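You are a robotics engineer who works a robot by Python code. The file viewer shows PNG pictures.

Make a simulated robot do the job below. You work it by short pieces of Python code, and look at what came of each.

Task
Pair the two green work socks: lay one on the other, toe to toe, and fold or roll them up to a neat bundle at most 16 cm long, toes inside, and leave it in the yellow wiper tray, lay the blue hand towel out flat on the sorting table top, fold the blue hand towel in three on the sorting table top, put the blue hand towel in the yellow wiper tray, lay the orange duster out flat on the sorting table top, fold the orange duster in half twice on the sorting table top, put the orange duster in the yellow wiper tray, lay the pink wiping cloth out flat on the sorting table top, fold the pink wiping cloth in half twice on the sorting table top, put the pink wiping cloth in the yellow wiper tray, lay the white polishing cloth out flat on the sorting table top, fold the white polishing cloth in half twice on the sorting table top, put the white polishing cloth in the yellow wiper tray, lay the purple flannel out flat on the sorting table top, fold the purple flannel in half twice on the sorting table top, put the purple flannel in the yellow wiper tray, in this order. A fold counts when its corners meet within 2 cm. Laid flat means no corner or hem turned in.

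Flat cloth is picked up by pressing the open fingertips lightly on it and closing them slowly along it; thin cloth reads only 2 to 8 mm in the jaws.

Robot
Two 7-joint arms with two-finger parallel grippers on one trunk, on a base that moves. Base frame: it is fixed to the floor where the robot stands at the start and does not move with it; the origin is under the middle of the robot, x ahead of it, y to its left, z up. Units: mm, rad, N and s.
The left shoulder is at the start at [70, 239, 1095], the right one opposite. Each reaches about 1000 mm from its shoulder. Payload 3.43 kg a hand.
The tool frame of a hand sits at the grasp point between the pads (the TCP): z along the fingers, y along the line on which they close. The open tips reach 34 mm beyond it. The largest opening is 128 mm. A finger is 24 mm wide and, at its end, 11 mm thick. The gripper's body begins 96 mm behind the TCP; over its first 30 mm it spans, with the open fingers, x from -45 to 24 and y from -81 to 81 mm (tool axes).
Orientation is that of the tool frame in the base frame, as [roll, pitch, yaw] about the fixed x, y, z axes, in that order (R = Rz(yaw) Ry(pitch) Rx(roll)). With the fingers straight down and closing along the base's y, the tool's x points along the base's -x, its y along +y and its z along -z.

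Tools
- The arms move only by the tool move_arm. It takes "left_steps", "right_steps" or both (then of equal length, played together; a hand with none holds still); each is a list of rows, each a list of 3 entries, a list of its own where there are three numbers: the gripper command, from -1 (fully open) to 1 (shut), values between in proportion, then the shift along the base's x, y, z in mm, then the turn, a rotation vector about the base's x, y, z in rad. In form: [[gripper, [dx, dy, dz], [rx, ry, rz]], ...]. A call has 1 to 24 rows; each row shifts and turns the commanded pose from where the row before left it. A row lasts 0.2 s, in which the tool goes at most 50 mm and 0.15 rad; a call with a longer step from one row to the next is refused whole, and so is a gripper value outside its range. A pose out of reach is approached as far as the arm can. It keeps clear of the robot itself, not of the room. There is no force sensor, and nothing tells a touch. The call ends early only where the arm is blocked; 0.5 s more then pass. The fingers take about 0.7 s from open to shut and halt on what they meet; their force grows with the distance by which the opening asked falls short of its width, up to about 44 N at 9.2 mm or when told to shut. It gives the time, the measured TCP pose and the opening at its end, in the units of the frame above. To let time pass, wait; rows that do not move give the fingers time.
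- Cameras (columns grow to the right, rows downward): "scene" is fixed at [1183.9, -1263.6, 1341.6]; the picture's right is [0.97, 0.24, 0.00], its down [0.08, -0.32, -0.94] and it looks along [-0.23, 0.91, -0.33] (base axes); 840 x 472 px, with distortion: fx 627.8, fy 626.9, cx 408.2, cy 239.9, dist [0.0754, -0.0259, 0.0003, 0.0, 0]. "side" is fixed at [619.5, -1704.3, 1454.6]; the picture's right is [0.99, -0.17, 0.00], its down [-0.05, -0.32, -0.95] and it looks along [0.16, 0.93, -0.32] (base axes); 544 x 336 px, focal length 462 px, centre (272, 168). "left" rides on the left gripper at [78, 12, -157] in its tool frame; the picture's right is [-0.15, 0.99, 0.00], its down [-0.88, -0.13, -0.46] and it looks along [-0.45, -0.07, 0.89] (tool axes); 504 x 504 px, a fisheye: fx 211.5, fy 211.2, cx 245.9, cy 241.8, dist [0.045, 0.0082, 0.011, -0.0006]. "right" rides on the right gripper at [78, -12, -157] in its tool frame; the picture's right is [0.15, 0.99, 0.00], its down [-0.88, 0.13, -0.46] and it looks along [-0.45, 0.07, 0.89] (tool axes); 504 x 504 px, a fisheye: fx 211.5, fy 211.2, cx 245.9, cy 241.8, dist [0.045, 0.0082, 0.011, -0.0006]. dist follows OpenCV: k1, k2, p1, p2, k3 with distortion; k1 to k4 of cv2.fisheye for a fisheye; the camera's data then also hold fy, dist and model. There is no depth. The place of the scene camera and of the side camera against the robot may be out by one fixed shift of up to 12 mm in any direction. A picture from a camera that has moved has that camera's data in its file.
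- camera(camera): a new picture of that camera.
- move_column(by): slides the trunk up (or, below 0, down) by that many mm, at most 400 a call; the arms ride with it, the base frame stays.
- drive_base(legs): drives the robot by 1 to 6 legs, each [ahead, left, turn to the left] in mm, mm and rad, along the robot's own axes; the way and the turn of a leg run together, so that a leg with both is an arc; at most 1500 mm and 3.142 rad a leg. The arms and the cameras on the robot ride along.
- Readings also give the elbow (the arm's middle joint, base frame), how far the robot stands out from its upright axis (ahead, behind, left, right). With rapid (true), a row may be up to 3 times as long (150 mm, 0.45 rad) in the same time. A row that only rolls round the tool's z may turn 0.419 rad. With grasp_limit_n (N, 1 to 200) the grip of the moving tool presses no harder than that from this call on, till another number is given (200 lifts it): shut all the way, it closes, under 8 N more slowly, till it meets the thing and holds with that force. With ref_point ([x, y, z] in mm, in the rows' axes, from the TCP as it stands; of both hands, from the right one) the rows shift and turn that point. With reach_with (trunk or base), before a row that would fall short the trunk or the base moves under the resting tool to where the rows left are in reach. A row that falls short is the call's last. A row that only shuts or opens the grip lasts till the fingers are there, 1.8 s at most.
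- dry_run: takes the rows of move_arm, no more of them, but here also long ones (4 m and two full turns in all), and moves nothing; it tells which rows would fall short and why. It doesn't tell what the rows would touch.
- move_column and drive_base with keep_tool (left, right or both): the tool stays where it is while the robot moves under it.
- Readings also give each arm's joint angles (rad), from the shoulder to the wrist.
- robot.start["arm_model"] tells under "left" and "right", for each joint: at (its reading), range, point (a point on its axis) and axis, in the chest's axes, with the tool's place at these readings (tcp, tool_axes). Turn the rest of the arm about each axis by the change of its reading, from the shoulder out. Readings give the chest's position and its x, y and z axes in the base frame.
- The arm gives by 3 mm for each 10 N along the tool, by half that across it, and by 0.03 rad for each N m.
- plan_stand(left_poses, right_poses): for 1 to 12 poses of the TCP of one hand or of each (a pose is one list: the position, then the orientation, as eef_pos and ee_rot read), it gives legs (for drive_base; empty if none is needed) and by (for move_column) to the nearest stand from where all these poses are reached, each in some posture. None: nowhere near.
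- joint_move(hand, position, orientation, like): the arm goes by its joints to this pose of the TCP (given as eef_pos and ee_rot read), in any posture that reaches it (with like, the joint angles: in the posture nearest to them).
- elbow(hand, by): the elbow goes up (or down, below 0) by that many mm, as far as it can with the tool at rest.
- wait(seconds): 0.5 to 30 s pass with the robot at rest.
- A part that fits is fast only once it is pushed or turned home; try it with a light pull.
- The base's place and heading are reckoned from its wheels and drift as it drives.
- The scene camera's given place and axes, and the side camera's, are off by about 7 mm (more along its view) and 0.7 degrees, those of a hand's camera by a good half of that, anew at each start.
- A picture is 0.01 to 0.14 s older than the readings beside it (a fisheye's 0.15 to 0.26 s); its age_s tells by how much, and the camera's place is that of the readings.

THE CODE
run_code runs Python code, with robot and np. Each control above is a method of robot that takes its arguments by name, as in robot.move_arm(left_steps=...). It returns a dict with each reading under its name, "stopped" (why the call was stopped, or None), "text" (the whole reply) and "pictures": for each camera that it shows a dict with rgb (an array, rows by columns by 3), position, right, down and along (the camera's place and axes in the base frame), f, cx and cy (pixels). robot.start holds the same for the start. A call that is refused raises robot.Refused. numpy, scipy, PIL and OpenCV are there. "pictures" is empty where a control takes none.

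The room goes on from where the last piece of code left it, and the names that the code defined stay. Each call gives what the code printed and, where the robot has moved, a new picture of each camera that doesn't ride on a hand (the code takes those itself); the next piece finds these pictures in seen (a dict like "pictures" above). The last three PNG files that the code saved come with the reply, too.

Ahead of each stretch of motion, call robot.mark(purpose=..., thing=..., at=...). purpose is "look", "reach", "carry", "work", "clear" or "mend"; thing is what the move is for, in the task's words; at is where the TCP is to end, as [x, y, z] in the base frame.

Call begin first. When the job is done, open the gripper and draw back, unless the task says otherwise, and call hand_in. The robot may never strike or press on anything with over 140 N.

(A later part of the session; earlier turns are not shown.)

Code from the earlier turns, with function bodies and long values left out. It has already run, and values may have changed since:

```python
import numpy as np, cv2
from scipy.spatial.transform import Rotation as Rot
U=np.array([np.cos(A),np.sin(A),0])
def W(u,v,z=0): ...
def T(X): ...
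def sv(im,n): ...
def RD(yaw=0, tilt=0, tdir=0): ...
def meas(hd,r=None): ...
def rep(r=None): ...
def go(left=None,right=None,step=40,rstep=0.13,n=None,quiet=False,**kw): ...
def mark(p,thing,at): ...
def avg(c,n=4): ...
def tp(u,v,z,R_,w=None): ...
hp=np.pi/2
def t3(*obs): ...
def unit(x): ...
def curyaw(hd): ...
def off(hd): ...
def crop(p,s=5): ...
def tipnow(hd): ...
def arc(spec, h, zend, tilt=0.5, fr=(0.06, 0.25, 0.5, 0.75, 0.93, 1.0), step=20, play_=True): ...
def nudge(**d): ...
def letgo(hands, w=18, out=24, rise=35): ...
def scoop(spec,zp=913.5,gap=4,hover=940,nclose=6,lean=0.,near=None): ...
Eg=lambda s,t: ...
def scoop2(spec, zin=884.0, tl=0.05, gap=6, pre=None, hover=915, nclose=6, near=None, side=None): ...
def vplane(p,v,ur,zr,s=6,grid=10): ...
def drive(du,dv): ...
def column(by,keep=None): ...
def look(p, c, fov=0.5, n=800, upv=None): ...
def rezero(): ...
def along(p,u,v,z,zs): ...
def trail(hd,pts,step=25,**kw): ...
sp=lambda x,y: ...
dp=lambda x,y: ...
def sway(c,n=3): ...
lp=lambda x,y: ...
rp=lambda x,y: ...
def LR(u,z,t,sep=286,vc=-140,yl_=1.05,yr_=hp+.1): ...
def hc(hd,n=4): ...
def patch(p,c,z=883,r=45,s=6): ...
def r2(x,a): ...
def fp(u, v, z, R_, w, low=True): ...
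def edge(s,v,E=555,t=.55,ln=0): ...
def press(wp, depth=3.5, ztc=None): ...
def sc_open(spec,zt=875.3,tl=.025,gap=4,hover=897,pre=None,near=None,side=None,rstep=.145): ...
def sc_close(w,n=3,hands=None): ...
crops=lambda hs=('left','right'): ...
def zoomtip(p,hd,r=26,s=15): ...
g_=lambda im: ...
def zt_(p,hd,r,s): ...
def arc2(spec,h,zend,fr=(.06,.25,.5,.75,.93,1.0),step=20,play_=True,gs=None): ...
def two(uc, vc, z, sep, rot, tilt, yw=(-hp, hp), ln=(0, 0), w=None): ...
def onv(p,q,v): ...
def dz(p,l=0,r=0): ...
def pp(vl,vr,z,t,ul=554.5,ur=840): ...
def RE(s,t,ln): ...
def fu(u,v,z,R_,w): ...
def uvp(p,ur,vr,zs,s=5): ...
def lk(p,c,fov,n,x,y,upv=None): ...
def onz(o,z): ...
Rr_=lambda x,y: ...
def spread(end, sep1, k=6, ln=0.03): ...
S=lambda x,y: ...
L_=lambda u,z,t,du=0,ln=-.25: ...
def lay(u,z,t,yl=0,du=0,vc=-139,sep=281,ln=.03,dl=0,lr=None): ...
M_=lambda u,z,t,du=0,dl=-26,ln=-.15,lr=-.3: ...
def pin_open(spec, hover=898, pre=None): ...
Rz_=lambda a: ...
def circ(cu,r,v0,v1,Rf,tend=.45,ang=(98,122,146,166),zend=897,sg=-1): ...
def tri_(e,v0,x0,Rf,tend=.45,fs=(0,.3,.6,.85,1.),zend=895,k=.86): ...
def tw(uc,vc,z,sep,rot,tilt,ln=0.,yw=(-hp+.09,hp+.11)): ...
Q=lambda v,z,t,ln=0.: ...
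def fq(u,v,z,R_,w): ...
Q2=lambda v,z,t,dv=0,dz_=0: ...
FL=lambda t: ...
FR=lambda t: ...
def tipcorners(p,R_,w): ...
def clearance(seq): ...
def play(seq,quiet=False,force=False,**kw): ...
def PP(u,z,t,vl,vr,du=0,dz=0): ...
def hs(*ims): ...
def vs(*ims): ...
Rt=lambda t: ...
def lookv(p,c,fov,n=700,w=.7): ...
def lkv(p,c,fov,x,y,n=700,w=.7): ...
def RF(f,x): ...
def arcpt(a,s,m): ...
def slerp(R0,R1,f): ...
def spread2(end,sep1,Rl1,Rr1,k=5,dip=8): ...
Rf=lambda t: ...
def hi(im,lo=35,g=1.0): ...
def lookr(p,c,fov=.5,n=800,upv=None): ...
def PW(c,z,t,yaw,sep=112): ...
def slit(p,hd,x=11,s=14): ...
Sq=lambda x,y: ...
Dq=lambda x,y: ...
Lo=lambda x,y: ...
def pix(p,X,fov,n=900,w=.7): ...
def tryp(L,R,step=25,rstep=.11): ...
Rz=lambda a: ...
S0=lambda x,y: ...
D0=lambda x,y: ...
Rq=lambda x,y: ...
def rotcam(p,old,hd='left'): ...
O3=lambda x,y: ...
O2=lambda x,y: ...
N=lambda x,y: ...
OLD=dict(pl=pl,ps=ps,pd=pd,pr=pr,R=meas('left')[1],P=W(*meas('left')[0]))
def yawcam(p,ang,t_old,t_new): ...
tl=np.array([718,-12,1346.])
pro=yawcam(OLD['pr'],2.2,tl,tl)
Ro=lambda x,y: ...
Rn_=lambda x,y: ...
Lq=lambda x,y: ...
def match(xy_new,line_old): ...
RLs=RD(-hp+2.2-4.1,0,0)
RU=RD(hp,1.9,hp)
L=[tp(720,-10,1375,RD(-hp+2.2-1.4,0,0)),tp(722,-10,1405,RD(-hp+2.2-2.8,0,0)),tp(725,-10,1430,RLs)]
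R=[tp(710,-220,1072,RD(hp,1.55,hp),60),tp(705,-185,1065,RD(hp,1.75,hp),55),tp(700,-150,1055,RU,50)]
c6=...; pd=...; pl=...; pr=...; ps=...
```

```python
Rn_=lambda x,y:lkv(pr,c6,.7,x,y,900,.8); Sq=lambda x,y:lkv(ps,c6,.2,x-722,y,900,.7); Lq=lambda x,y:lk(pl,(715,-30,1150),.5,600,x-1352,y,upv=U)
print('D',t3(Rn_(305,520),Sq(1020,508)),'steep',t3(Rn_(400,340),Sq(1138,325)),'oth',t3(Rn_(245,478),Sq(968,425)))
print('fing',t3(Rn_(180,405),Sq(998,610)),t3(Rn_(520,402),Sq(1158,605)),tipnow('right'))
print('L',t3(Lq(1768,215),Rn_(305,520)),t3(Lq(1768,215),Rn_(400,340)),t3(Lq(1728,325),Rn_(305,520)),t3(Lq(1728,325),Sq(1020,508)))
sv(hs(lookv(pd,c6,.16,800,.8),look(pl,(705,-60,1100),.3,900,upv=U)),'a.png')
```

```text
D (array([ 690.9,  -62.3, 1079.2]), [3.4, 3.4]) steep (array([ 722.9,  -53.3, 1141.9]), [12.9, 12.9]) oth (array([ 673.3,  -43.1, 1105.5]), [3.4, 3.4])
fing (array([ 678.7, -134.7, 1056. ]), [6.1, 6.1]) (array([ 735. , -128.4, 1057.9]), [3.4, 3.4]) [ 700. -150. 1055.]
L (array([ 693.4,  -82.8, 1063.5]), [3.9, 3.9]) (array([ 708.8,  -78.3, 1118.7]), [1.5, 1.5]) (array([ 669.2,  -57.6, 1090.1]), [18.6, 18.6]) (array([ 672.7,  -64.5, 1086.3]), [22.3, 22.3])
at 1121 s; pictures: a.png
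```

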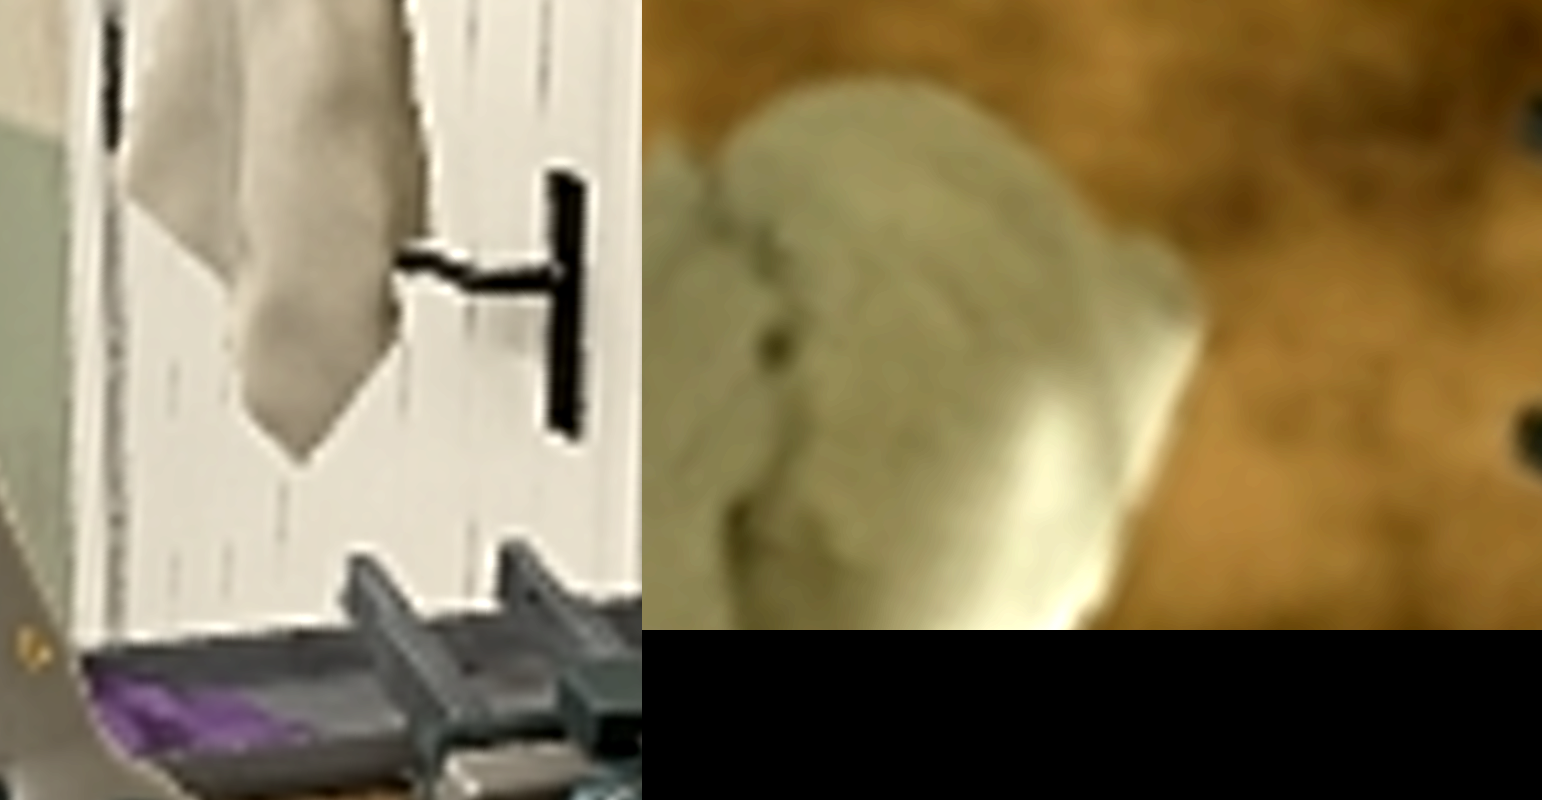

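```python
RLs=RD(-hp+2.2-4.8,0,0); RU=Rz(.38)*RD(hp,1.9,hp); f=T(RU.apply([0,0,1])); print(f.round(2))
L=[tp(750,-35,1440,RLs)]; R=[tp(*(np.array([690,-60,1098])-f*65),RU,50)]
if tryp(L,R,12,.1):
    go(L,R,step=12,rstep=.1,quiet=True); rep()
    robot.wait(seconds=2)
    pr0=pr; pr=hc('right',8); ps=avg('scene',6); pd=avg('side',6); pl=hc('left',8)
    c6=(690,-65,1105)
    sv(hs(lookv(pr,c6,.6,800,.8),lookv(ps,c6,.14,800,.7),look(pl,(700,-60,1110),.4,700,upv=U)),'a.png')
```

```text
[-0.35  0.88  0.32]
None every row is in reach
left [ 751.1  -34.4 1475.7] err [1.1 0.6 1.7] rot 0.005 w 1.6 q [2.03, 0.47, -1.44, 1.69, 2.03, -1.84, -2.85]
right [ 725.7 -147.5 1066.3] err [ 0.9 -0.5  0.3] rot 0.005 w 50.8 q [0.51, 0.31, -0.73, 1.13, 2.47, -1.54, -1.78]
t 1123.3 stopped None chest z 1429.9
at 1126 s; pictures: scene, side, a.png
```

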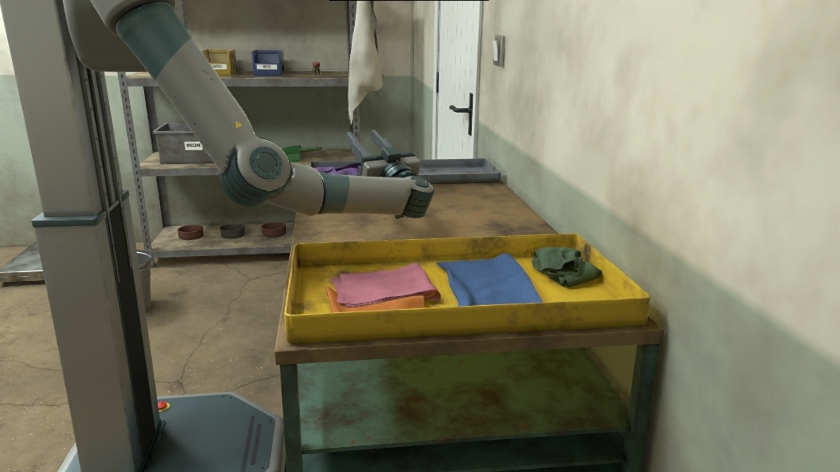

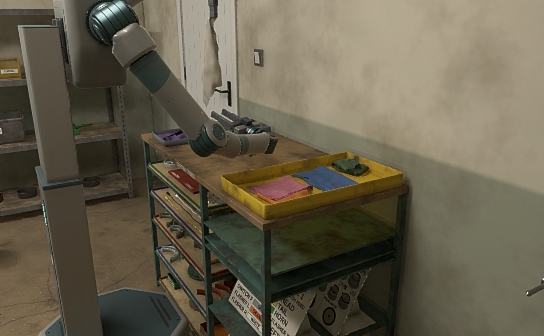

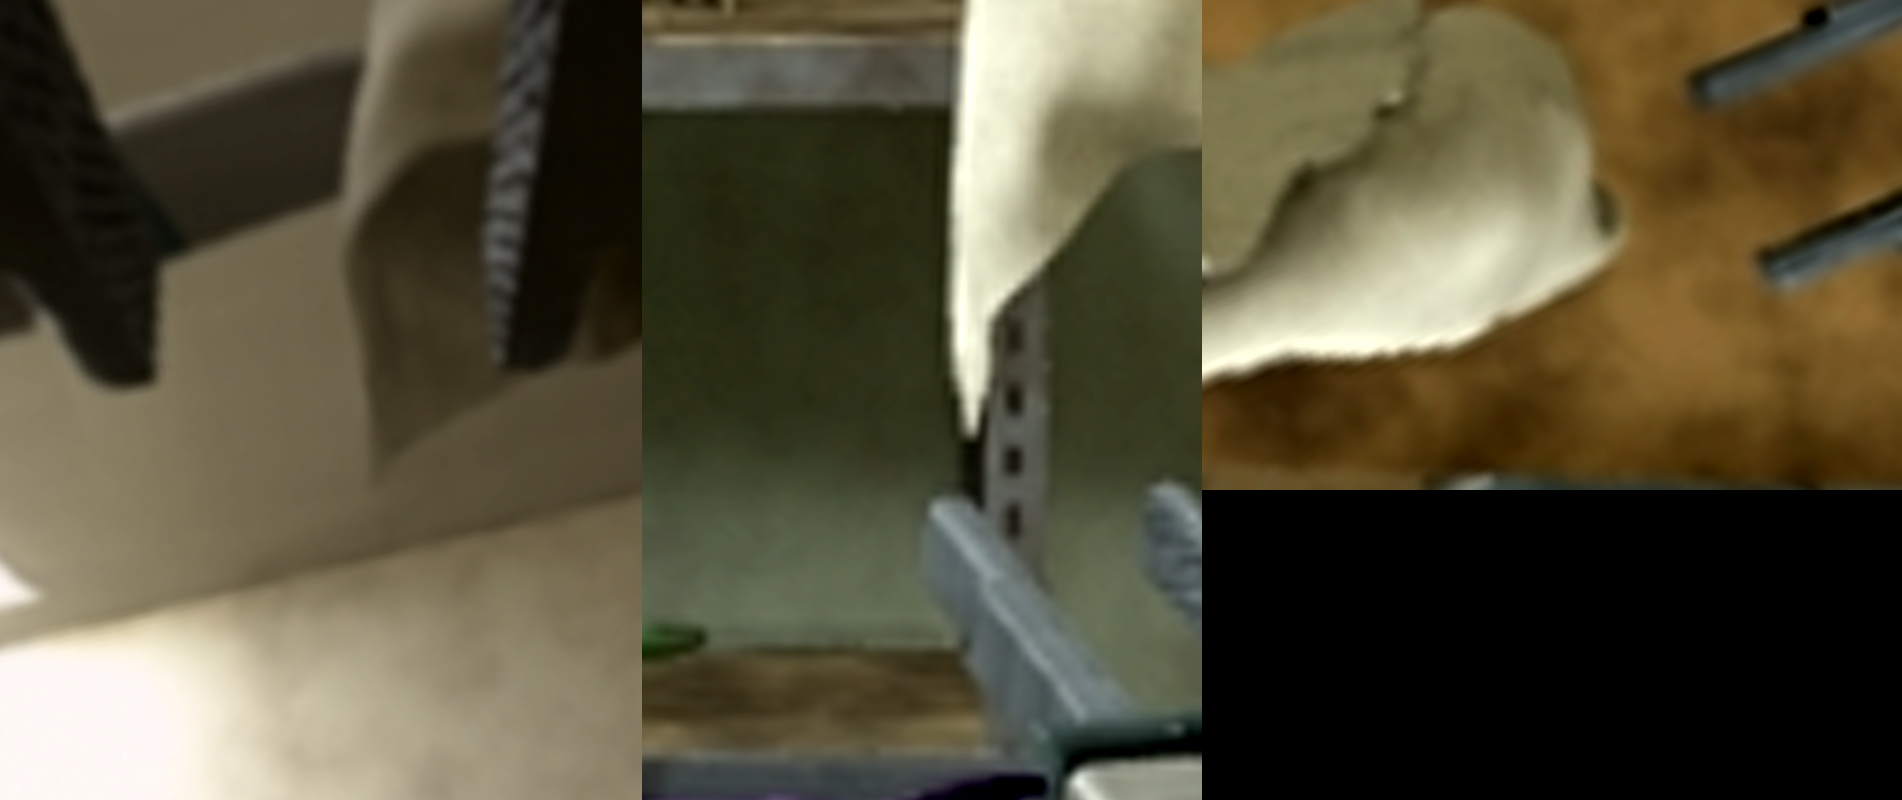

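```python
Rn_=lambda x,y:lkv(pr,c6,.6,x,y,800,.8); Sq=lambda x,y:lkv(ps,c6,.14,x-642,y,800,.7); Lq=lambda x,y:lk(pl,(700,-60,1110),.4,700,x-1202,y,upv=U)
P_,R_,w=meas('right'); ft=lambda x,y:T(W(*P_)+R_.apply([x,y,34]))
print('pads',ft(-12,25).round(1),ft(-12,-25).round(1),ft(12,25).round(1))
print('scene pad',onv(*Sq(958,500),ft(-12,25)[1]),onv(*Sq(958,500),ft(-12,-25)[1]),onv(*Sq(1150,487),ft(-12,25)[1]),onv(*Sq(1150,487),ft(-12,-25)[1]))
print('left pad',onz(Lq(1760,255),ft(-12,25)[2]),onz(Lq(1705,105),ft(-12,25)[2]))
print('D',t3(Rn_(375,488),Sq(970,438)),'bend',t3(Rn_(347,262),Sq(992,318)),t3(Rn_(347,262),Lq(1625,232)))
for v_ in (-50,-60,-70,-80): print(onv(*Rn_(375,488),v_),onv(*Sq(970,438),v_))
```

```text
pads [ 692.  -130.4 1088.6] [ 738.5 -112.1 1088.7] [ 689.2 -123.2 1065.9]
scene pad [ 697.8 -130.4 1088.3] [ 698.4 -112.1 1085.1] [ 748.3 -130.4 1091.5] [ 749.6 -112.1 1088.4]
left pad [ 694.2 -123.8 1088.6] [ 741.2 -105.9 1088.6]
D (array([ 700.2,  -53.1, 1090.5]), [4.1, 4.1]) bend (array([ 705.5,  -78.5, 1128. ]), [3.5, 3.5]) (array([ 705.3,  -83.3, 1121.3]), [0.8, 0.8])
[ 695.2  -50.  1091. ] [ 704.   -50.  1091.9]
[ 699.3  -60.  1083.7] [ 703.6  -60.  1093.5]
[ 703.5  -70.  1076.4] [ 703.2  -70.  1095.1]
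[ 707.6  -80.  1069. ] [ 702.8  -80.  1096.7]
at 1126 s; pictures: none, as the robot has not moved
```

```python
RU=Rz(.22)*RD(hp,2.13,hp); f=T(RU.apply([0,0,1])); tg=np.array([692.5,-41,1151.])
L=[tp(750,-35,1480,RLs),None]; R=[tp(*(tg-f*45),RU,46),tp(*tg,RU,40)]
if tryp(L,R,14,.08):
    go(L[:1],R[:1],step=12,rstep=.07,quiet=True); go(None,R[1:],step=12,quiet=True)
    pr=hc('right',6); ps=avg('scene',4); pd=avg('side',4); pl=hc('left',4)
    c6=(693,-50,1145)
    sv(hs(lookv(pr,c6,.5,800,.8),lookv(ps,c6,.1,800,.7),lookv(pd,c6,.1,800,.7)),'a.png'); rep()
```

```text
None every row is in reach
left [ 752.8  -35.3 1515.8] err [ 2.8 -0.3  1.8] rot 0.007 w 1.6 q [2.09, 0.45, -1.42, 1.6, 2.07, -1.9, -2.89]
right [ 699.8  -68.7 1132.2] err [ 1.   0.4 -0.8] rot 0.005 w 40.3 q [0.34, 0.17, -0.61, 1.39, 2.47, -1.29, -1.75]
t 1129.4 stopped None chest z 1430.6
at 1129 s; pictures: scene, side, a.png
```

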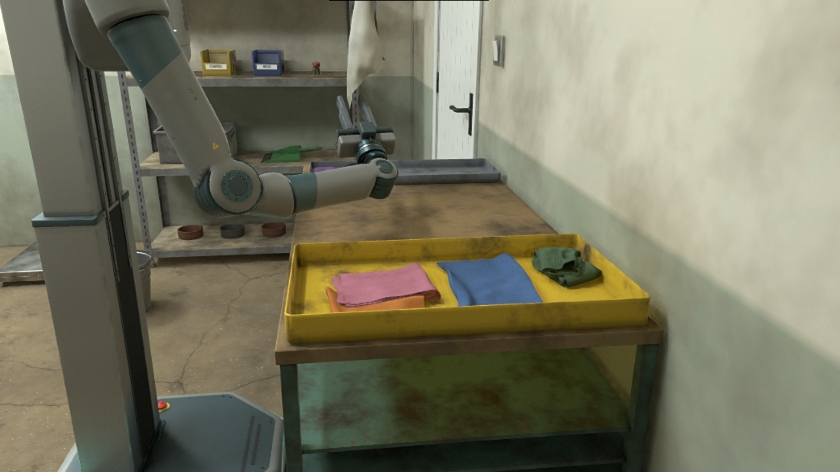

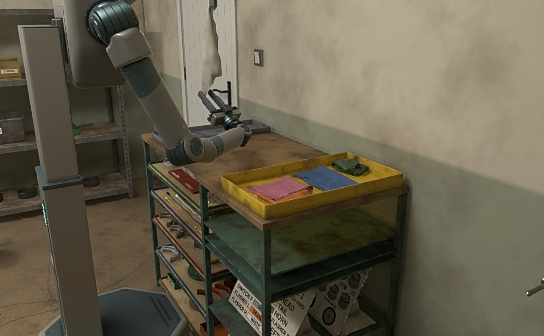

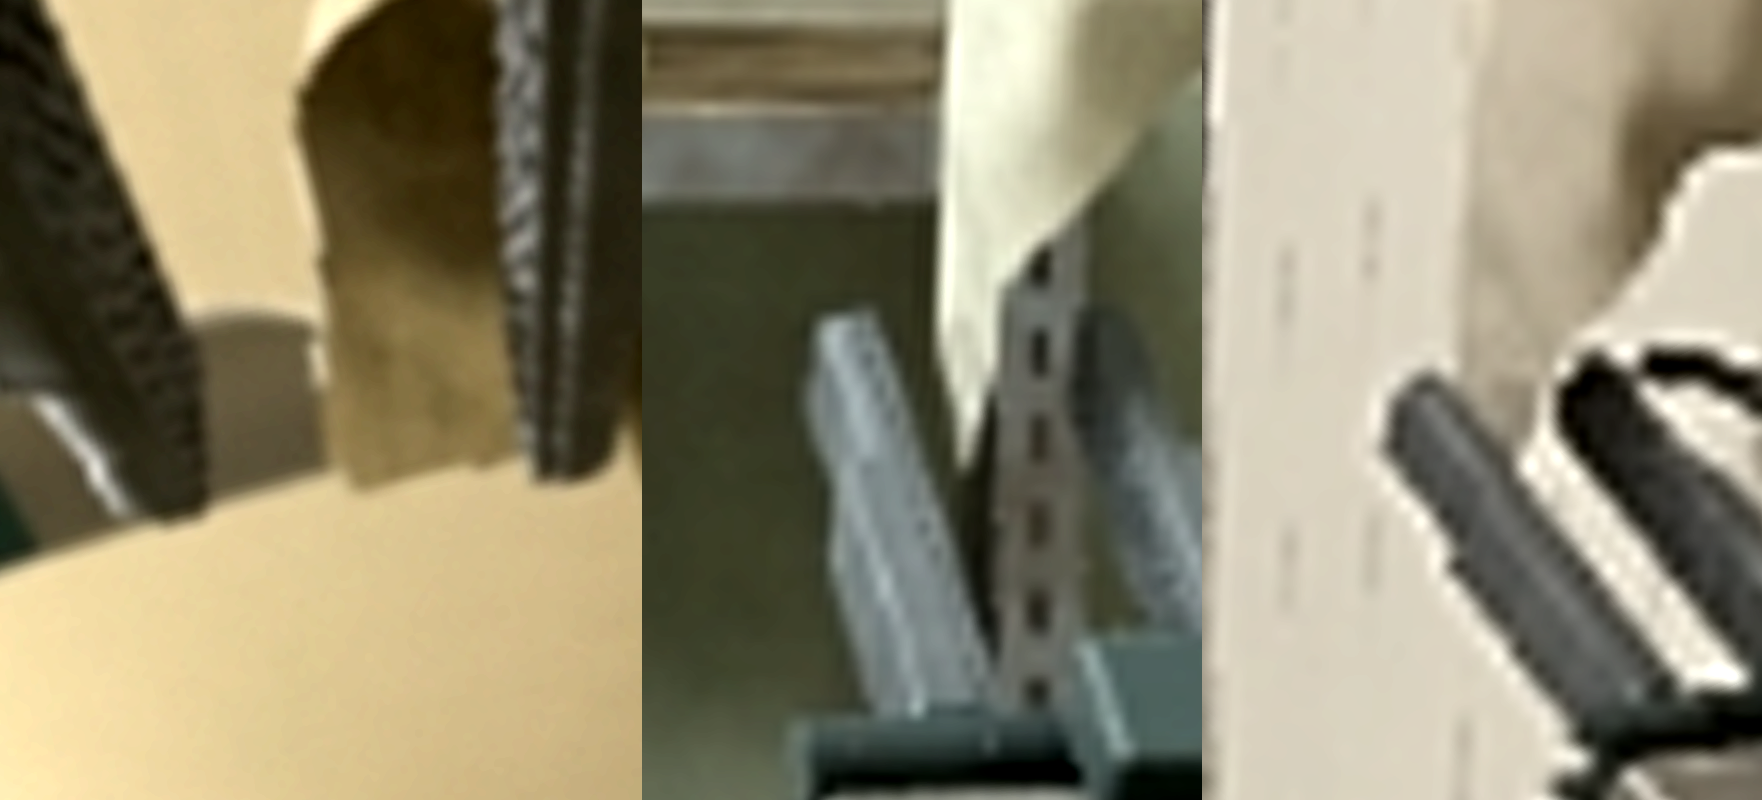

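```python
Rn_=lambda x,y:lkv(pr,c6,.5,x,y,800,.8); Sq=lambda x,y:lkv(ps,c6,.1,x-642,y,800,.7)
P_,R_,w=meas('right')
def tool(hd,X): P_,R_,w=meas(hd); return R_.inv().apply(W(*X)-W(*P_)).round(1)
e=ft(-12,20); b=onv(*Sq(872,312),e[1])-e; print('bias',b)
ps2=dict(ps); ps2['position']=ps['position']-W(*b)
X,er=t3(Rn_(355,490),(ps2,Sq(965,472)[1])); print(X,er,tool('right',X))
X,er=t3(Rn_(300,97),(ps2,Sq(1005,290)[1])); print(X,er,tool('right',X))
print('own tip',tool('right',onv(*Rn_(205,510),ft(12,20)[1])))
```

```text
bias [ 8.11067532 -0.02669222  2.21904417]
[ 694.9  -47.3 1128.3] [1.3, 1.3] [14.9  0.2 16.6]
[ 700.5  -79.3 1167.7] [0.4, 0.4] [-35.7   1.5   9.8]
own tip [ 7.6 19.7 36.6]
at 1129 s; pictures: none, as the robot has not moved
```

```python
xx=T(RU.apply([1,0,0])); tg2=tg+3*xx
go(None,[tp(*tg2,RU,0)],n=[4],quiet=True); print(meas('right')[2])
mark('mend','white polishing cloth',(715,-140,1335))
L1=[tp(745,60,1440,RD(-hp-1.9,0,0)),tp(738,135,1360,RD(-hp-1.1,0,0)),tp(730,150,1300,RD(-hp-.4,.1,-hp))]
R1=[tp(698,-80,1180,Rz(.1)*RD(hp,1.65,hp)),tp(705,-115,1250,RD(hp,1.05,hp)),tp(712,-135,1315,RD(hp,.45,hp))]
L2=[tp(730,150,1300,RD(-hp-.3,.15,-hp),40),tp(725,170,1200,RD(-hp,.7,-hp),55),tp(715,85,1075,RD(-hp,1.35,-hp),60)]
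R2=[None,tp(715,-140,1335,RD(hp,0,hp)),tp(715,-140,1340,RD(hp,-.35,hp))]
if meas('right')[2]>1.2 and tryp(L1+L2,R1+R2):
    go(L1+L2,R1+R2,step=[25,25,25,20,28,28],n=[0,0,0,3,0,0],rstep=.125,quiet=True); rep()
    robot.wait(seconds=2)
    pr=hc('right',6); ps=avg('scene',6); pd=avg('side',6); pl=hc('left',8)
    c4=(715,-130,1150)
    sv(hs(lookv(pl,(715,-130,1090),1.0,900,.7),lookv(ps,c4,.38,900,.7),lookv(pd,c4,.3,900,.7)),'a.png')
    sv(look(pr,c4,.8,900,upv=U),'b.png')
```

```text
1.9
None every row is in reach
left [ 718.4  118.5 1085.4] err [3.4 0.3 3. ] rot 0.004 w 60.6 q [0.89, 1.14, -1.45, 1.64, 2.86, -0.98, -2.0]
right [ 716.5 -127.5 1372.9] err [1.5 0.8 1. ] rot 0.005 w 1.9 q [2.03, 0.09, -1.67, 1.68, 2.0, -1.82, -0.04]
t 1140.7 stopped None chest z 1428.9
at 1144 s; pictures: scene, side, a.png, b.png
```

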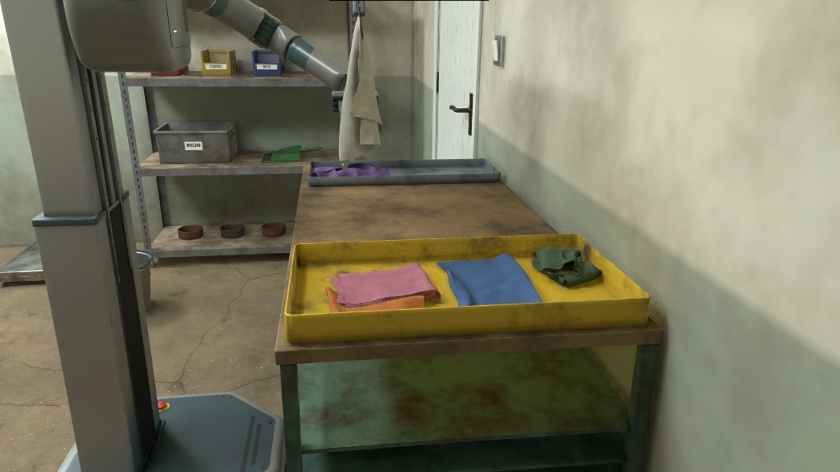

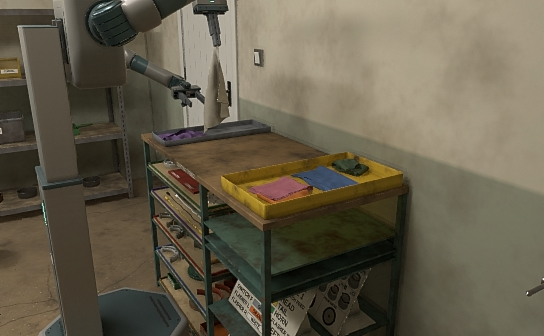

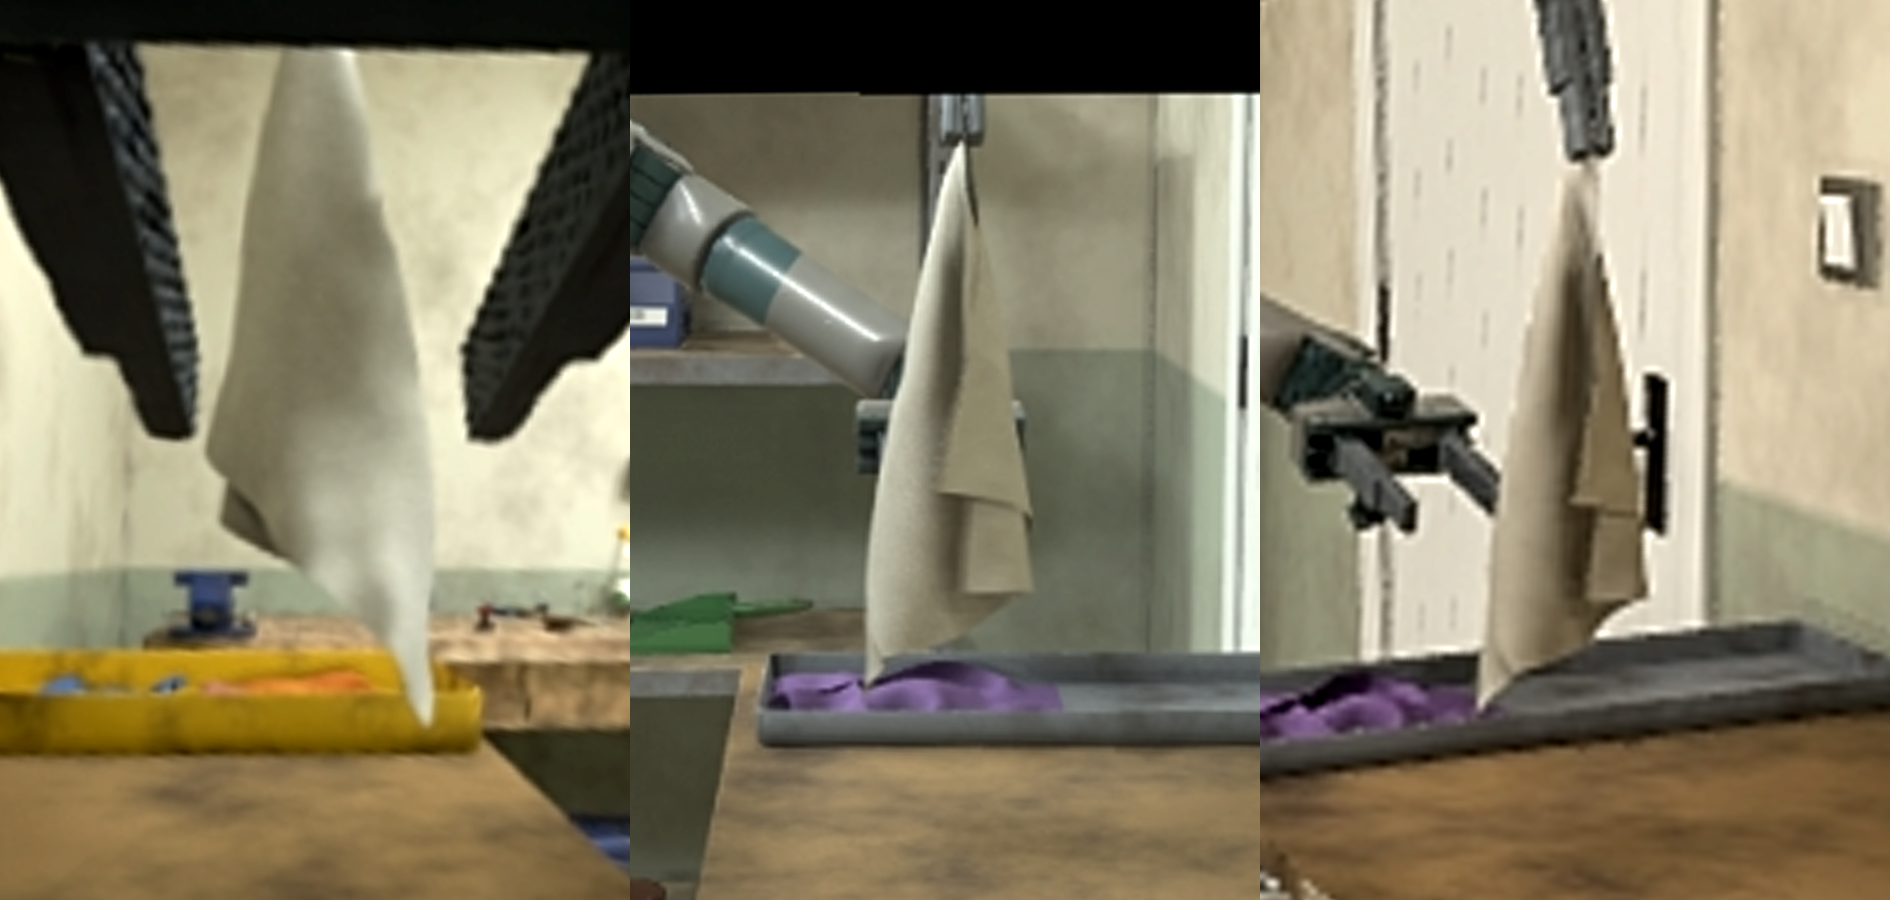

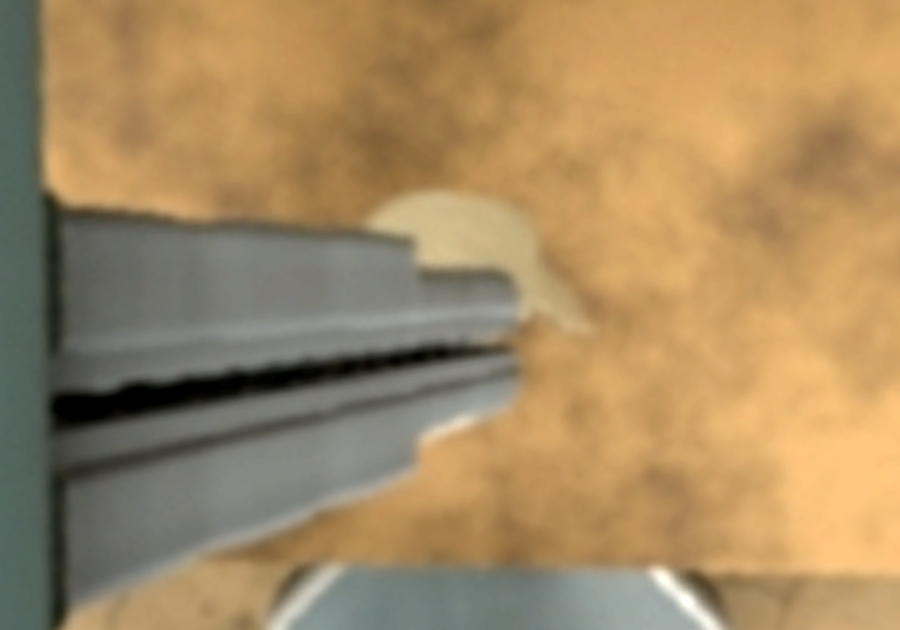

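```python
cc=t3(lkv(ps,c4,.38,938-630,490,900,.7),lk(pr,c4,.8,900,592,330,upv=U)); print(cc)
OLD=dict(pl=pl,ps=ps,pd=pd,pr=pr,R=meas('right')[1],P=W(*meas('right')[0]))
mark('mend','white polishing cloth',(690,-100,1125))
RG=Rz(.35)*RD(-hp,1.4,-hp)
L=[tp(690,50,1100,Rz(.2)*RD(-hp,1.38,-hp),56),tp(660,0,1125,RG,50)]; R=[tp(722,-140,1340,Rz(-1.05)*RD(hp,-.35,hp)),tp(730,-140,1340,Rz(-2.1)*RD(hp,-.35,hp))]
if tryp(L,R,20,.13):
    go(L,R,step=20,rstep=.13,quiet=True); rep(); robot.wait(seconds=2)
    pr=hc('right',6); ps=avg('scene',6); pd=avg('side',6); pl=hc('left',8)
    c6=(690,-105,1125)
    sv(hs(lookv(pl,c6,.7,800,.8),lookv(ps,c6,.18,800,.7),look(pr,c6,.5,700,upv=U)),'a.png')
```

```text
(array([ 708.8, -181.4, 1131.8]), [0.1, 0.1])
None every row is in reach
left [ 652.5   30.4 1133.8] err [ 4.  -1.1  3. ] rot 0.010 w 50.3 q [0.34, 1.22, -0.96, 2.21, 2.69, -0.29, -1.81]
right [ 740.9 -145.6 1371.1] err [ 0.8  0.3 -0.8] rot 0.009 w 1.9 q [2.15, 0.3, -1.98, 1.61, 2.48, -1.34, 1.57]
t 1148.4 stopped None chest z 1429.0
at 1150 s; pictures: scene, side, a.png
```

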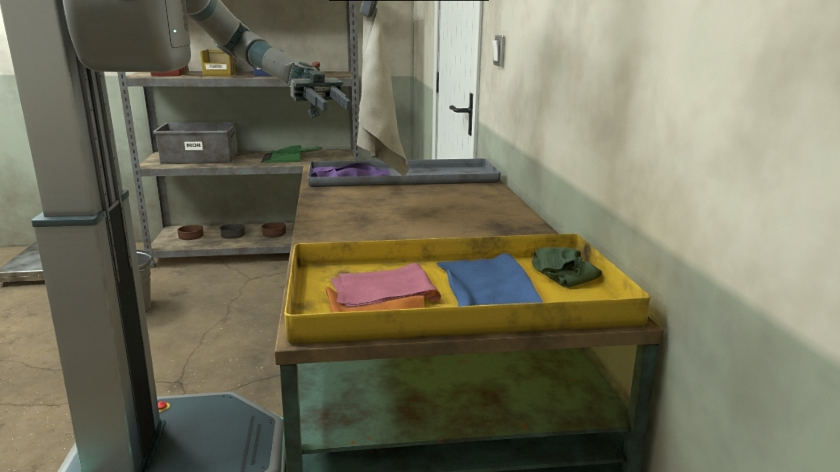

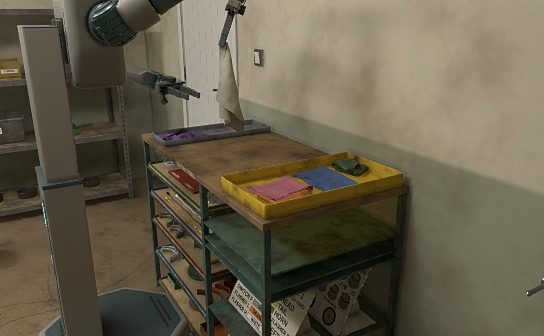

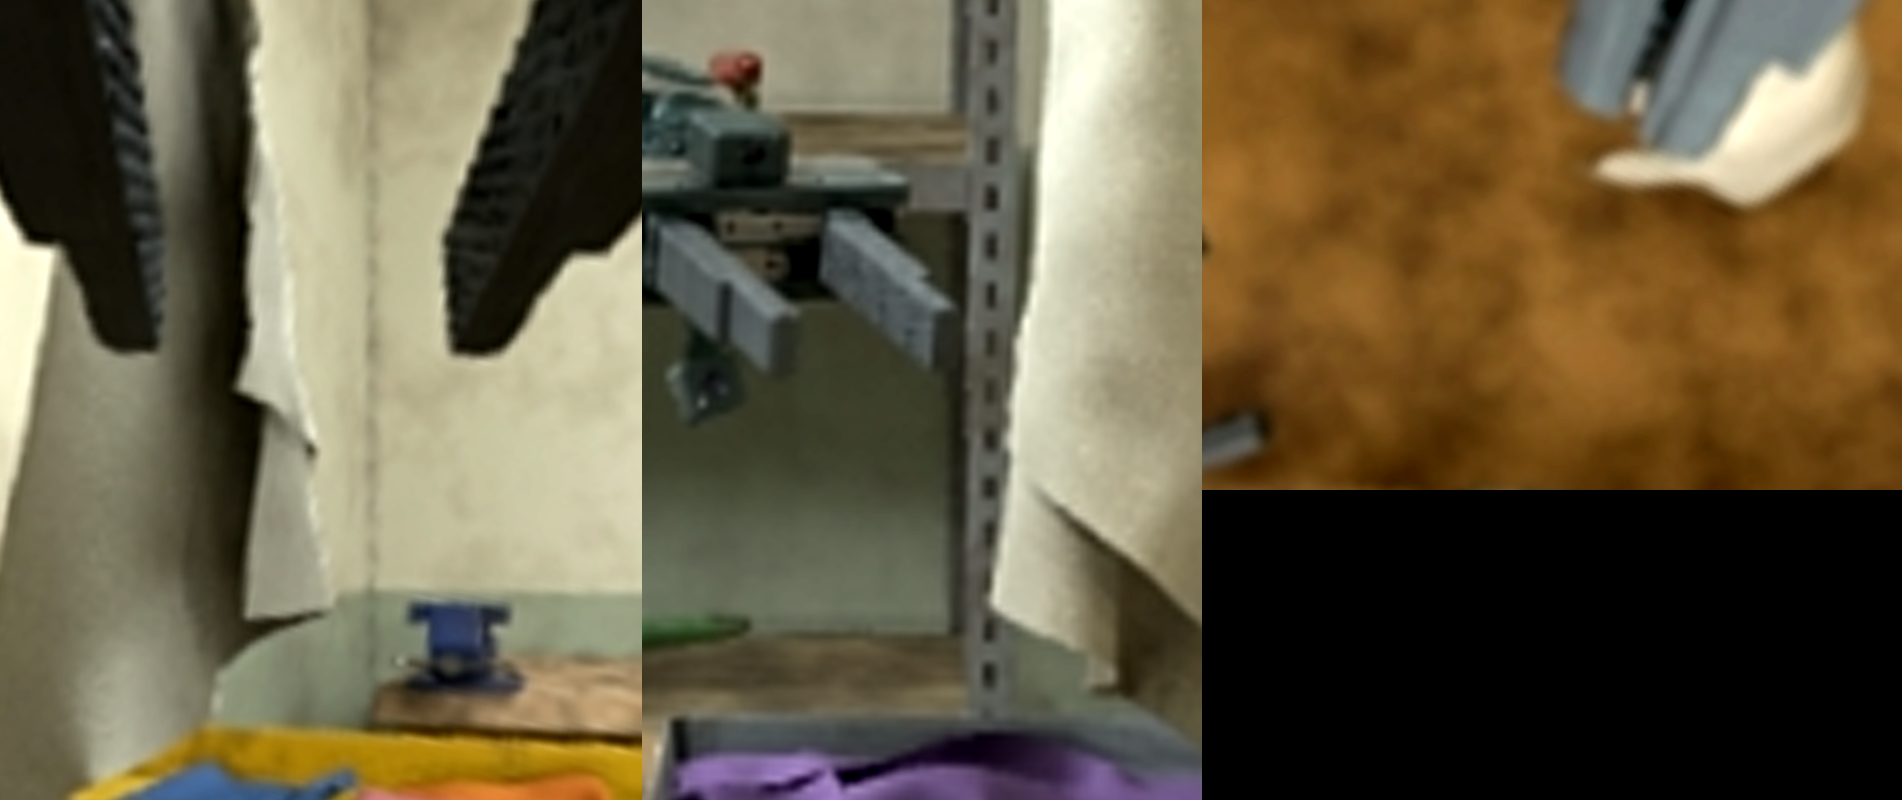

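```python
Lq=lambda x,y:lkv(pl,c6,.7,x,y,800,.8); Sq=lambda x,y:lkv(ps,c6,.18,x-642,y,800,.7); Rq=lambda x,y:lk(pr,c6,.5,700,x-1202,y,upv=U)
print('outer',t3(Lq(237,390),Rq(1592,175)))
print('bend',t3(Lq(315,455),Rq(1705,185)),t3(Lq(315,455),Sq(1035,490)),t3(Lq(275,405),Rq(1660,185)))
print('inner fold',t3(Lq(335,605),Rq(1750,208)),t3(Lq(335,605),Sq(990,605)))
pso=yawcam(OLD['ps'],-2.1,(716,-139,1340),(731,-140,1340)); So=lambda x,y:(pso,lkv(OLD['ps'],c4,.38,x-630,y,900,.7)[1])
print('inner corner',t3(Lq(247,618),So(965,595)),t3(Lq(247,618),So(1033,592)),'outer',t3(Lq(237,390),So(938,490)))
print(T(pl['position']))
sv(hs(look(pl,(715,-100,1125),.3,900),look(pr,(715,-115,1130),.25,900,upv=U)),'a.png')
```

```text
outer (array([ 714.5, -116.4, 1129.9]), [3.6, 3.6])
bend (array([ 706.5, -151.9, 1113.6]), [1.5, 1.5]) (array([ 723.4, -220.1, 1115.8]), [3.4, 3.4]) (array([ 710.7, -137.1, 1127.9]), [2.6, 2.6])
inner fold (array([ 700.9, -167. , 1066.3]), [1.6, 1.6]) (array([ 708.7, -185.1, 1067. ]), [2.2, 2.2])
inner corner (array([ 726. , -150.2, 1060.5]), [2.3, 2.3]) (array([ 749.4, -218.9, 1053.8]), [4.5, 4.5]) outer (array([ 721.2, -126.3, 1129.7]), [2.0, 2.0])
[ 606.25866153  193.70682458 1085.31472073]
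at 1150 s; pictures: a.png
```

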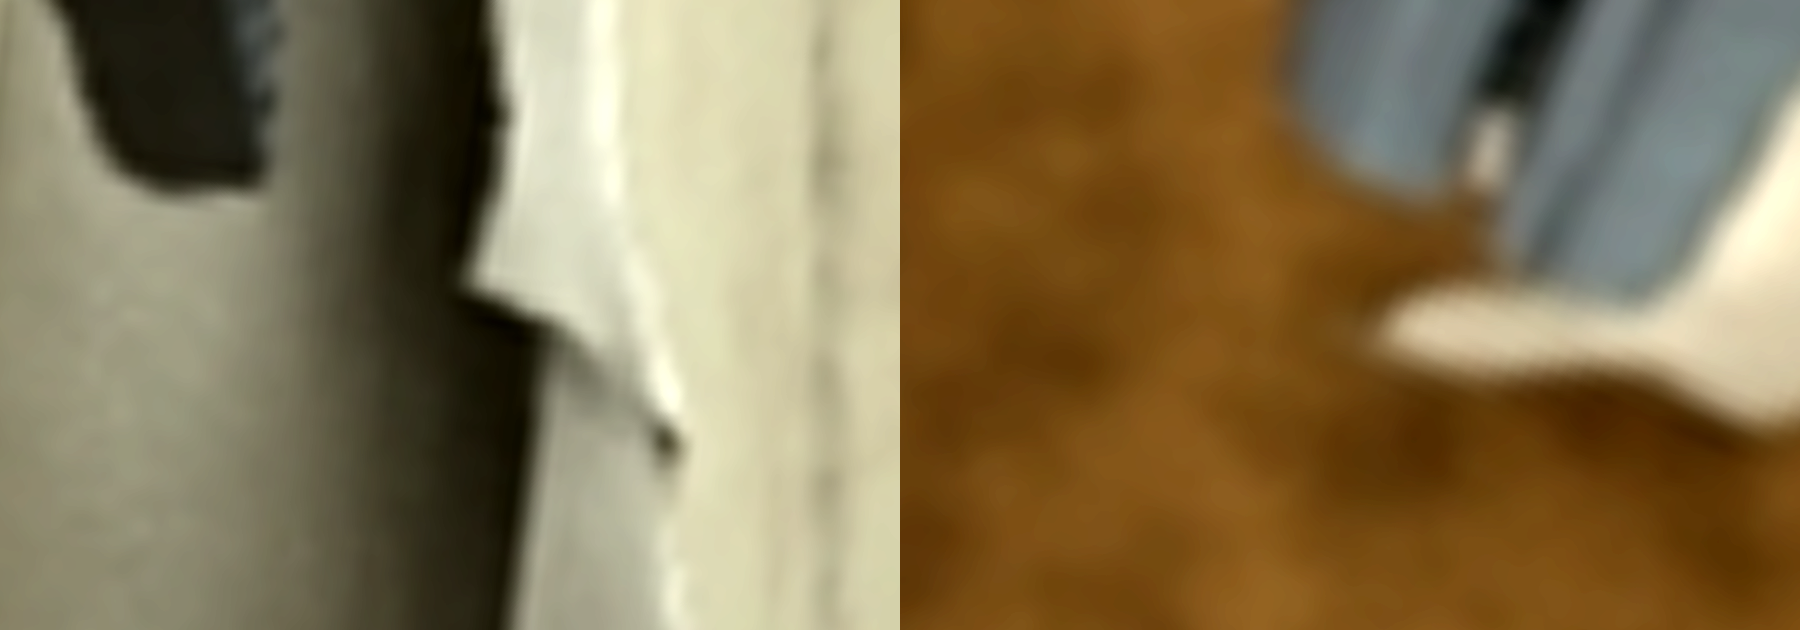

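```python
o_prev=Lq(237,390); i_prev=Lq(247,618); i2_prev=Lq(266,415)
RG=Rz(-.05)*RD(-hp,1.48,-hp)
go([tp(705,-55,1136,Rz(.08)*RD(-hp,1.45,-hp),40),tp(713,-100,1137,RG,32)],None,step=[20,14],rstep=.1,quiet=True); rep()
pr=hc('right',6); pl=hc('left',8); ps=avg('scene',4)
c7=(716,-125,1130)
sv(hs(lookv(pl,c7,.6,800,.8),look(pr,c7,.35,800,upv=U)),'a.png')
```

```text
left [ 718.8  -65.8 1143.8] err [4.1 0.4 3.7] rot 0.008 w 31.9 q [0.65, 0.84, -1.01, 1.84, 2.45, -0.78, -1.53]
right [ 741.  -145.4 1371. ] err [ 0.9  0.4 -0.9] rot 0.008 w 1.9 q [2.15, 0.3, -1.98, 1.62, 2.48, -1.34, 1.58]
t 1153.0 stopped None chest z 1428.8
at 1153 s; pictures: scene, side, a.png
```

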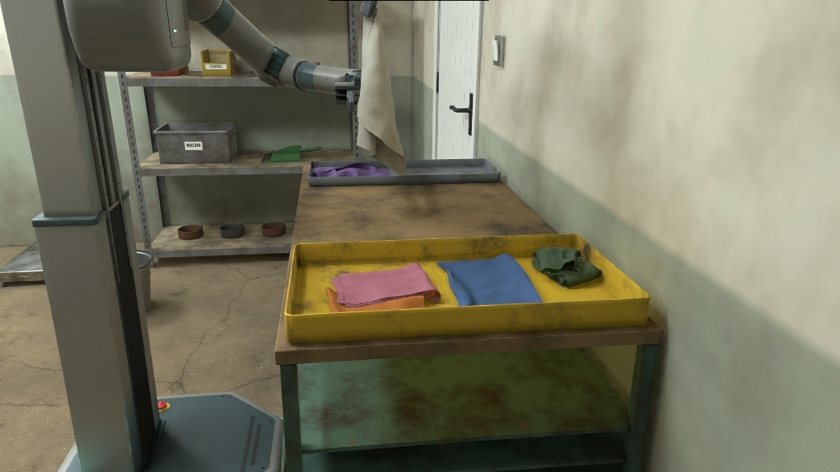

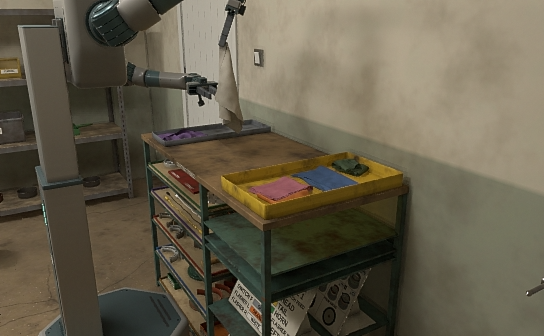

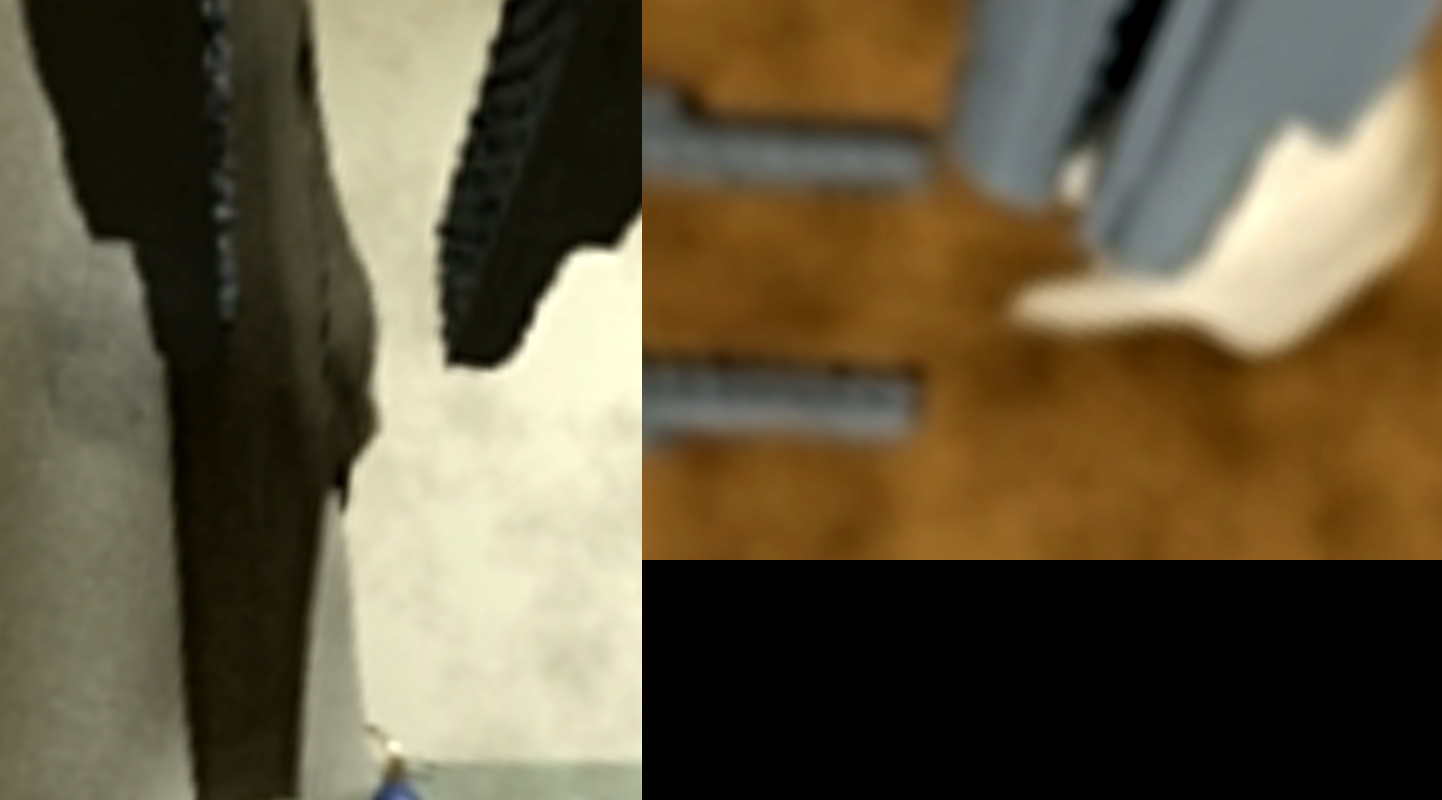

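```python
print(t3(o_prev,lkv(pl,c7,.6,325,385,800,.8)),t3(i2_prev,lkv(pl,c7,.6,328,470,800,.8)))
go([tp(709.5,-133.5,1136,RG,30),tp(709.5,-133.5,1136,RG,0)],None,step=[9,9],n=[0,4],quiet=True); rep()
pr=hc('right',6); pl=hc('left',8); ps=avg('scene',4)
sv(hs(lookv(pl,c7,.6,800,.8),look(pr,c7,.35,800,upv=U)),'a.png'); sv(slit(pl,'left'),'b.png')
```

```text
(array([ 716.7, -111.7, 1129.4]), [0.1, 0.1]) (array([ 714.2, -132.3, 1121.8]), [2.6, 2.6])
left [ 714.2  -99.9 1142.7] err [ 3.  -0.2  3.6] rot 0.009 w 1.7 q [0.67, 0.79, -1.05, 1.86, 2.39, -0.72, -1.48]
right [ 740.9 -145.6 1371. ] err [ 0.8  0.3 -0.9] rot 0.008 w 1.9 q [2.15, 0.3, -1.98, 1.62, 2.48, -1.34, 1.58]
t 1155.6 stopped None chest z 1428.8
at 1156 s; pictures: scene, side, a.png, b.png
```

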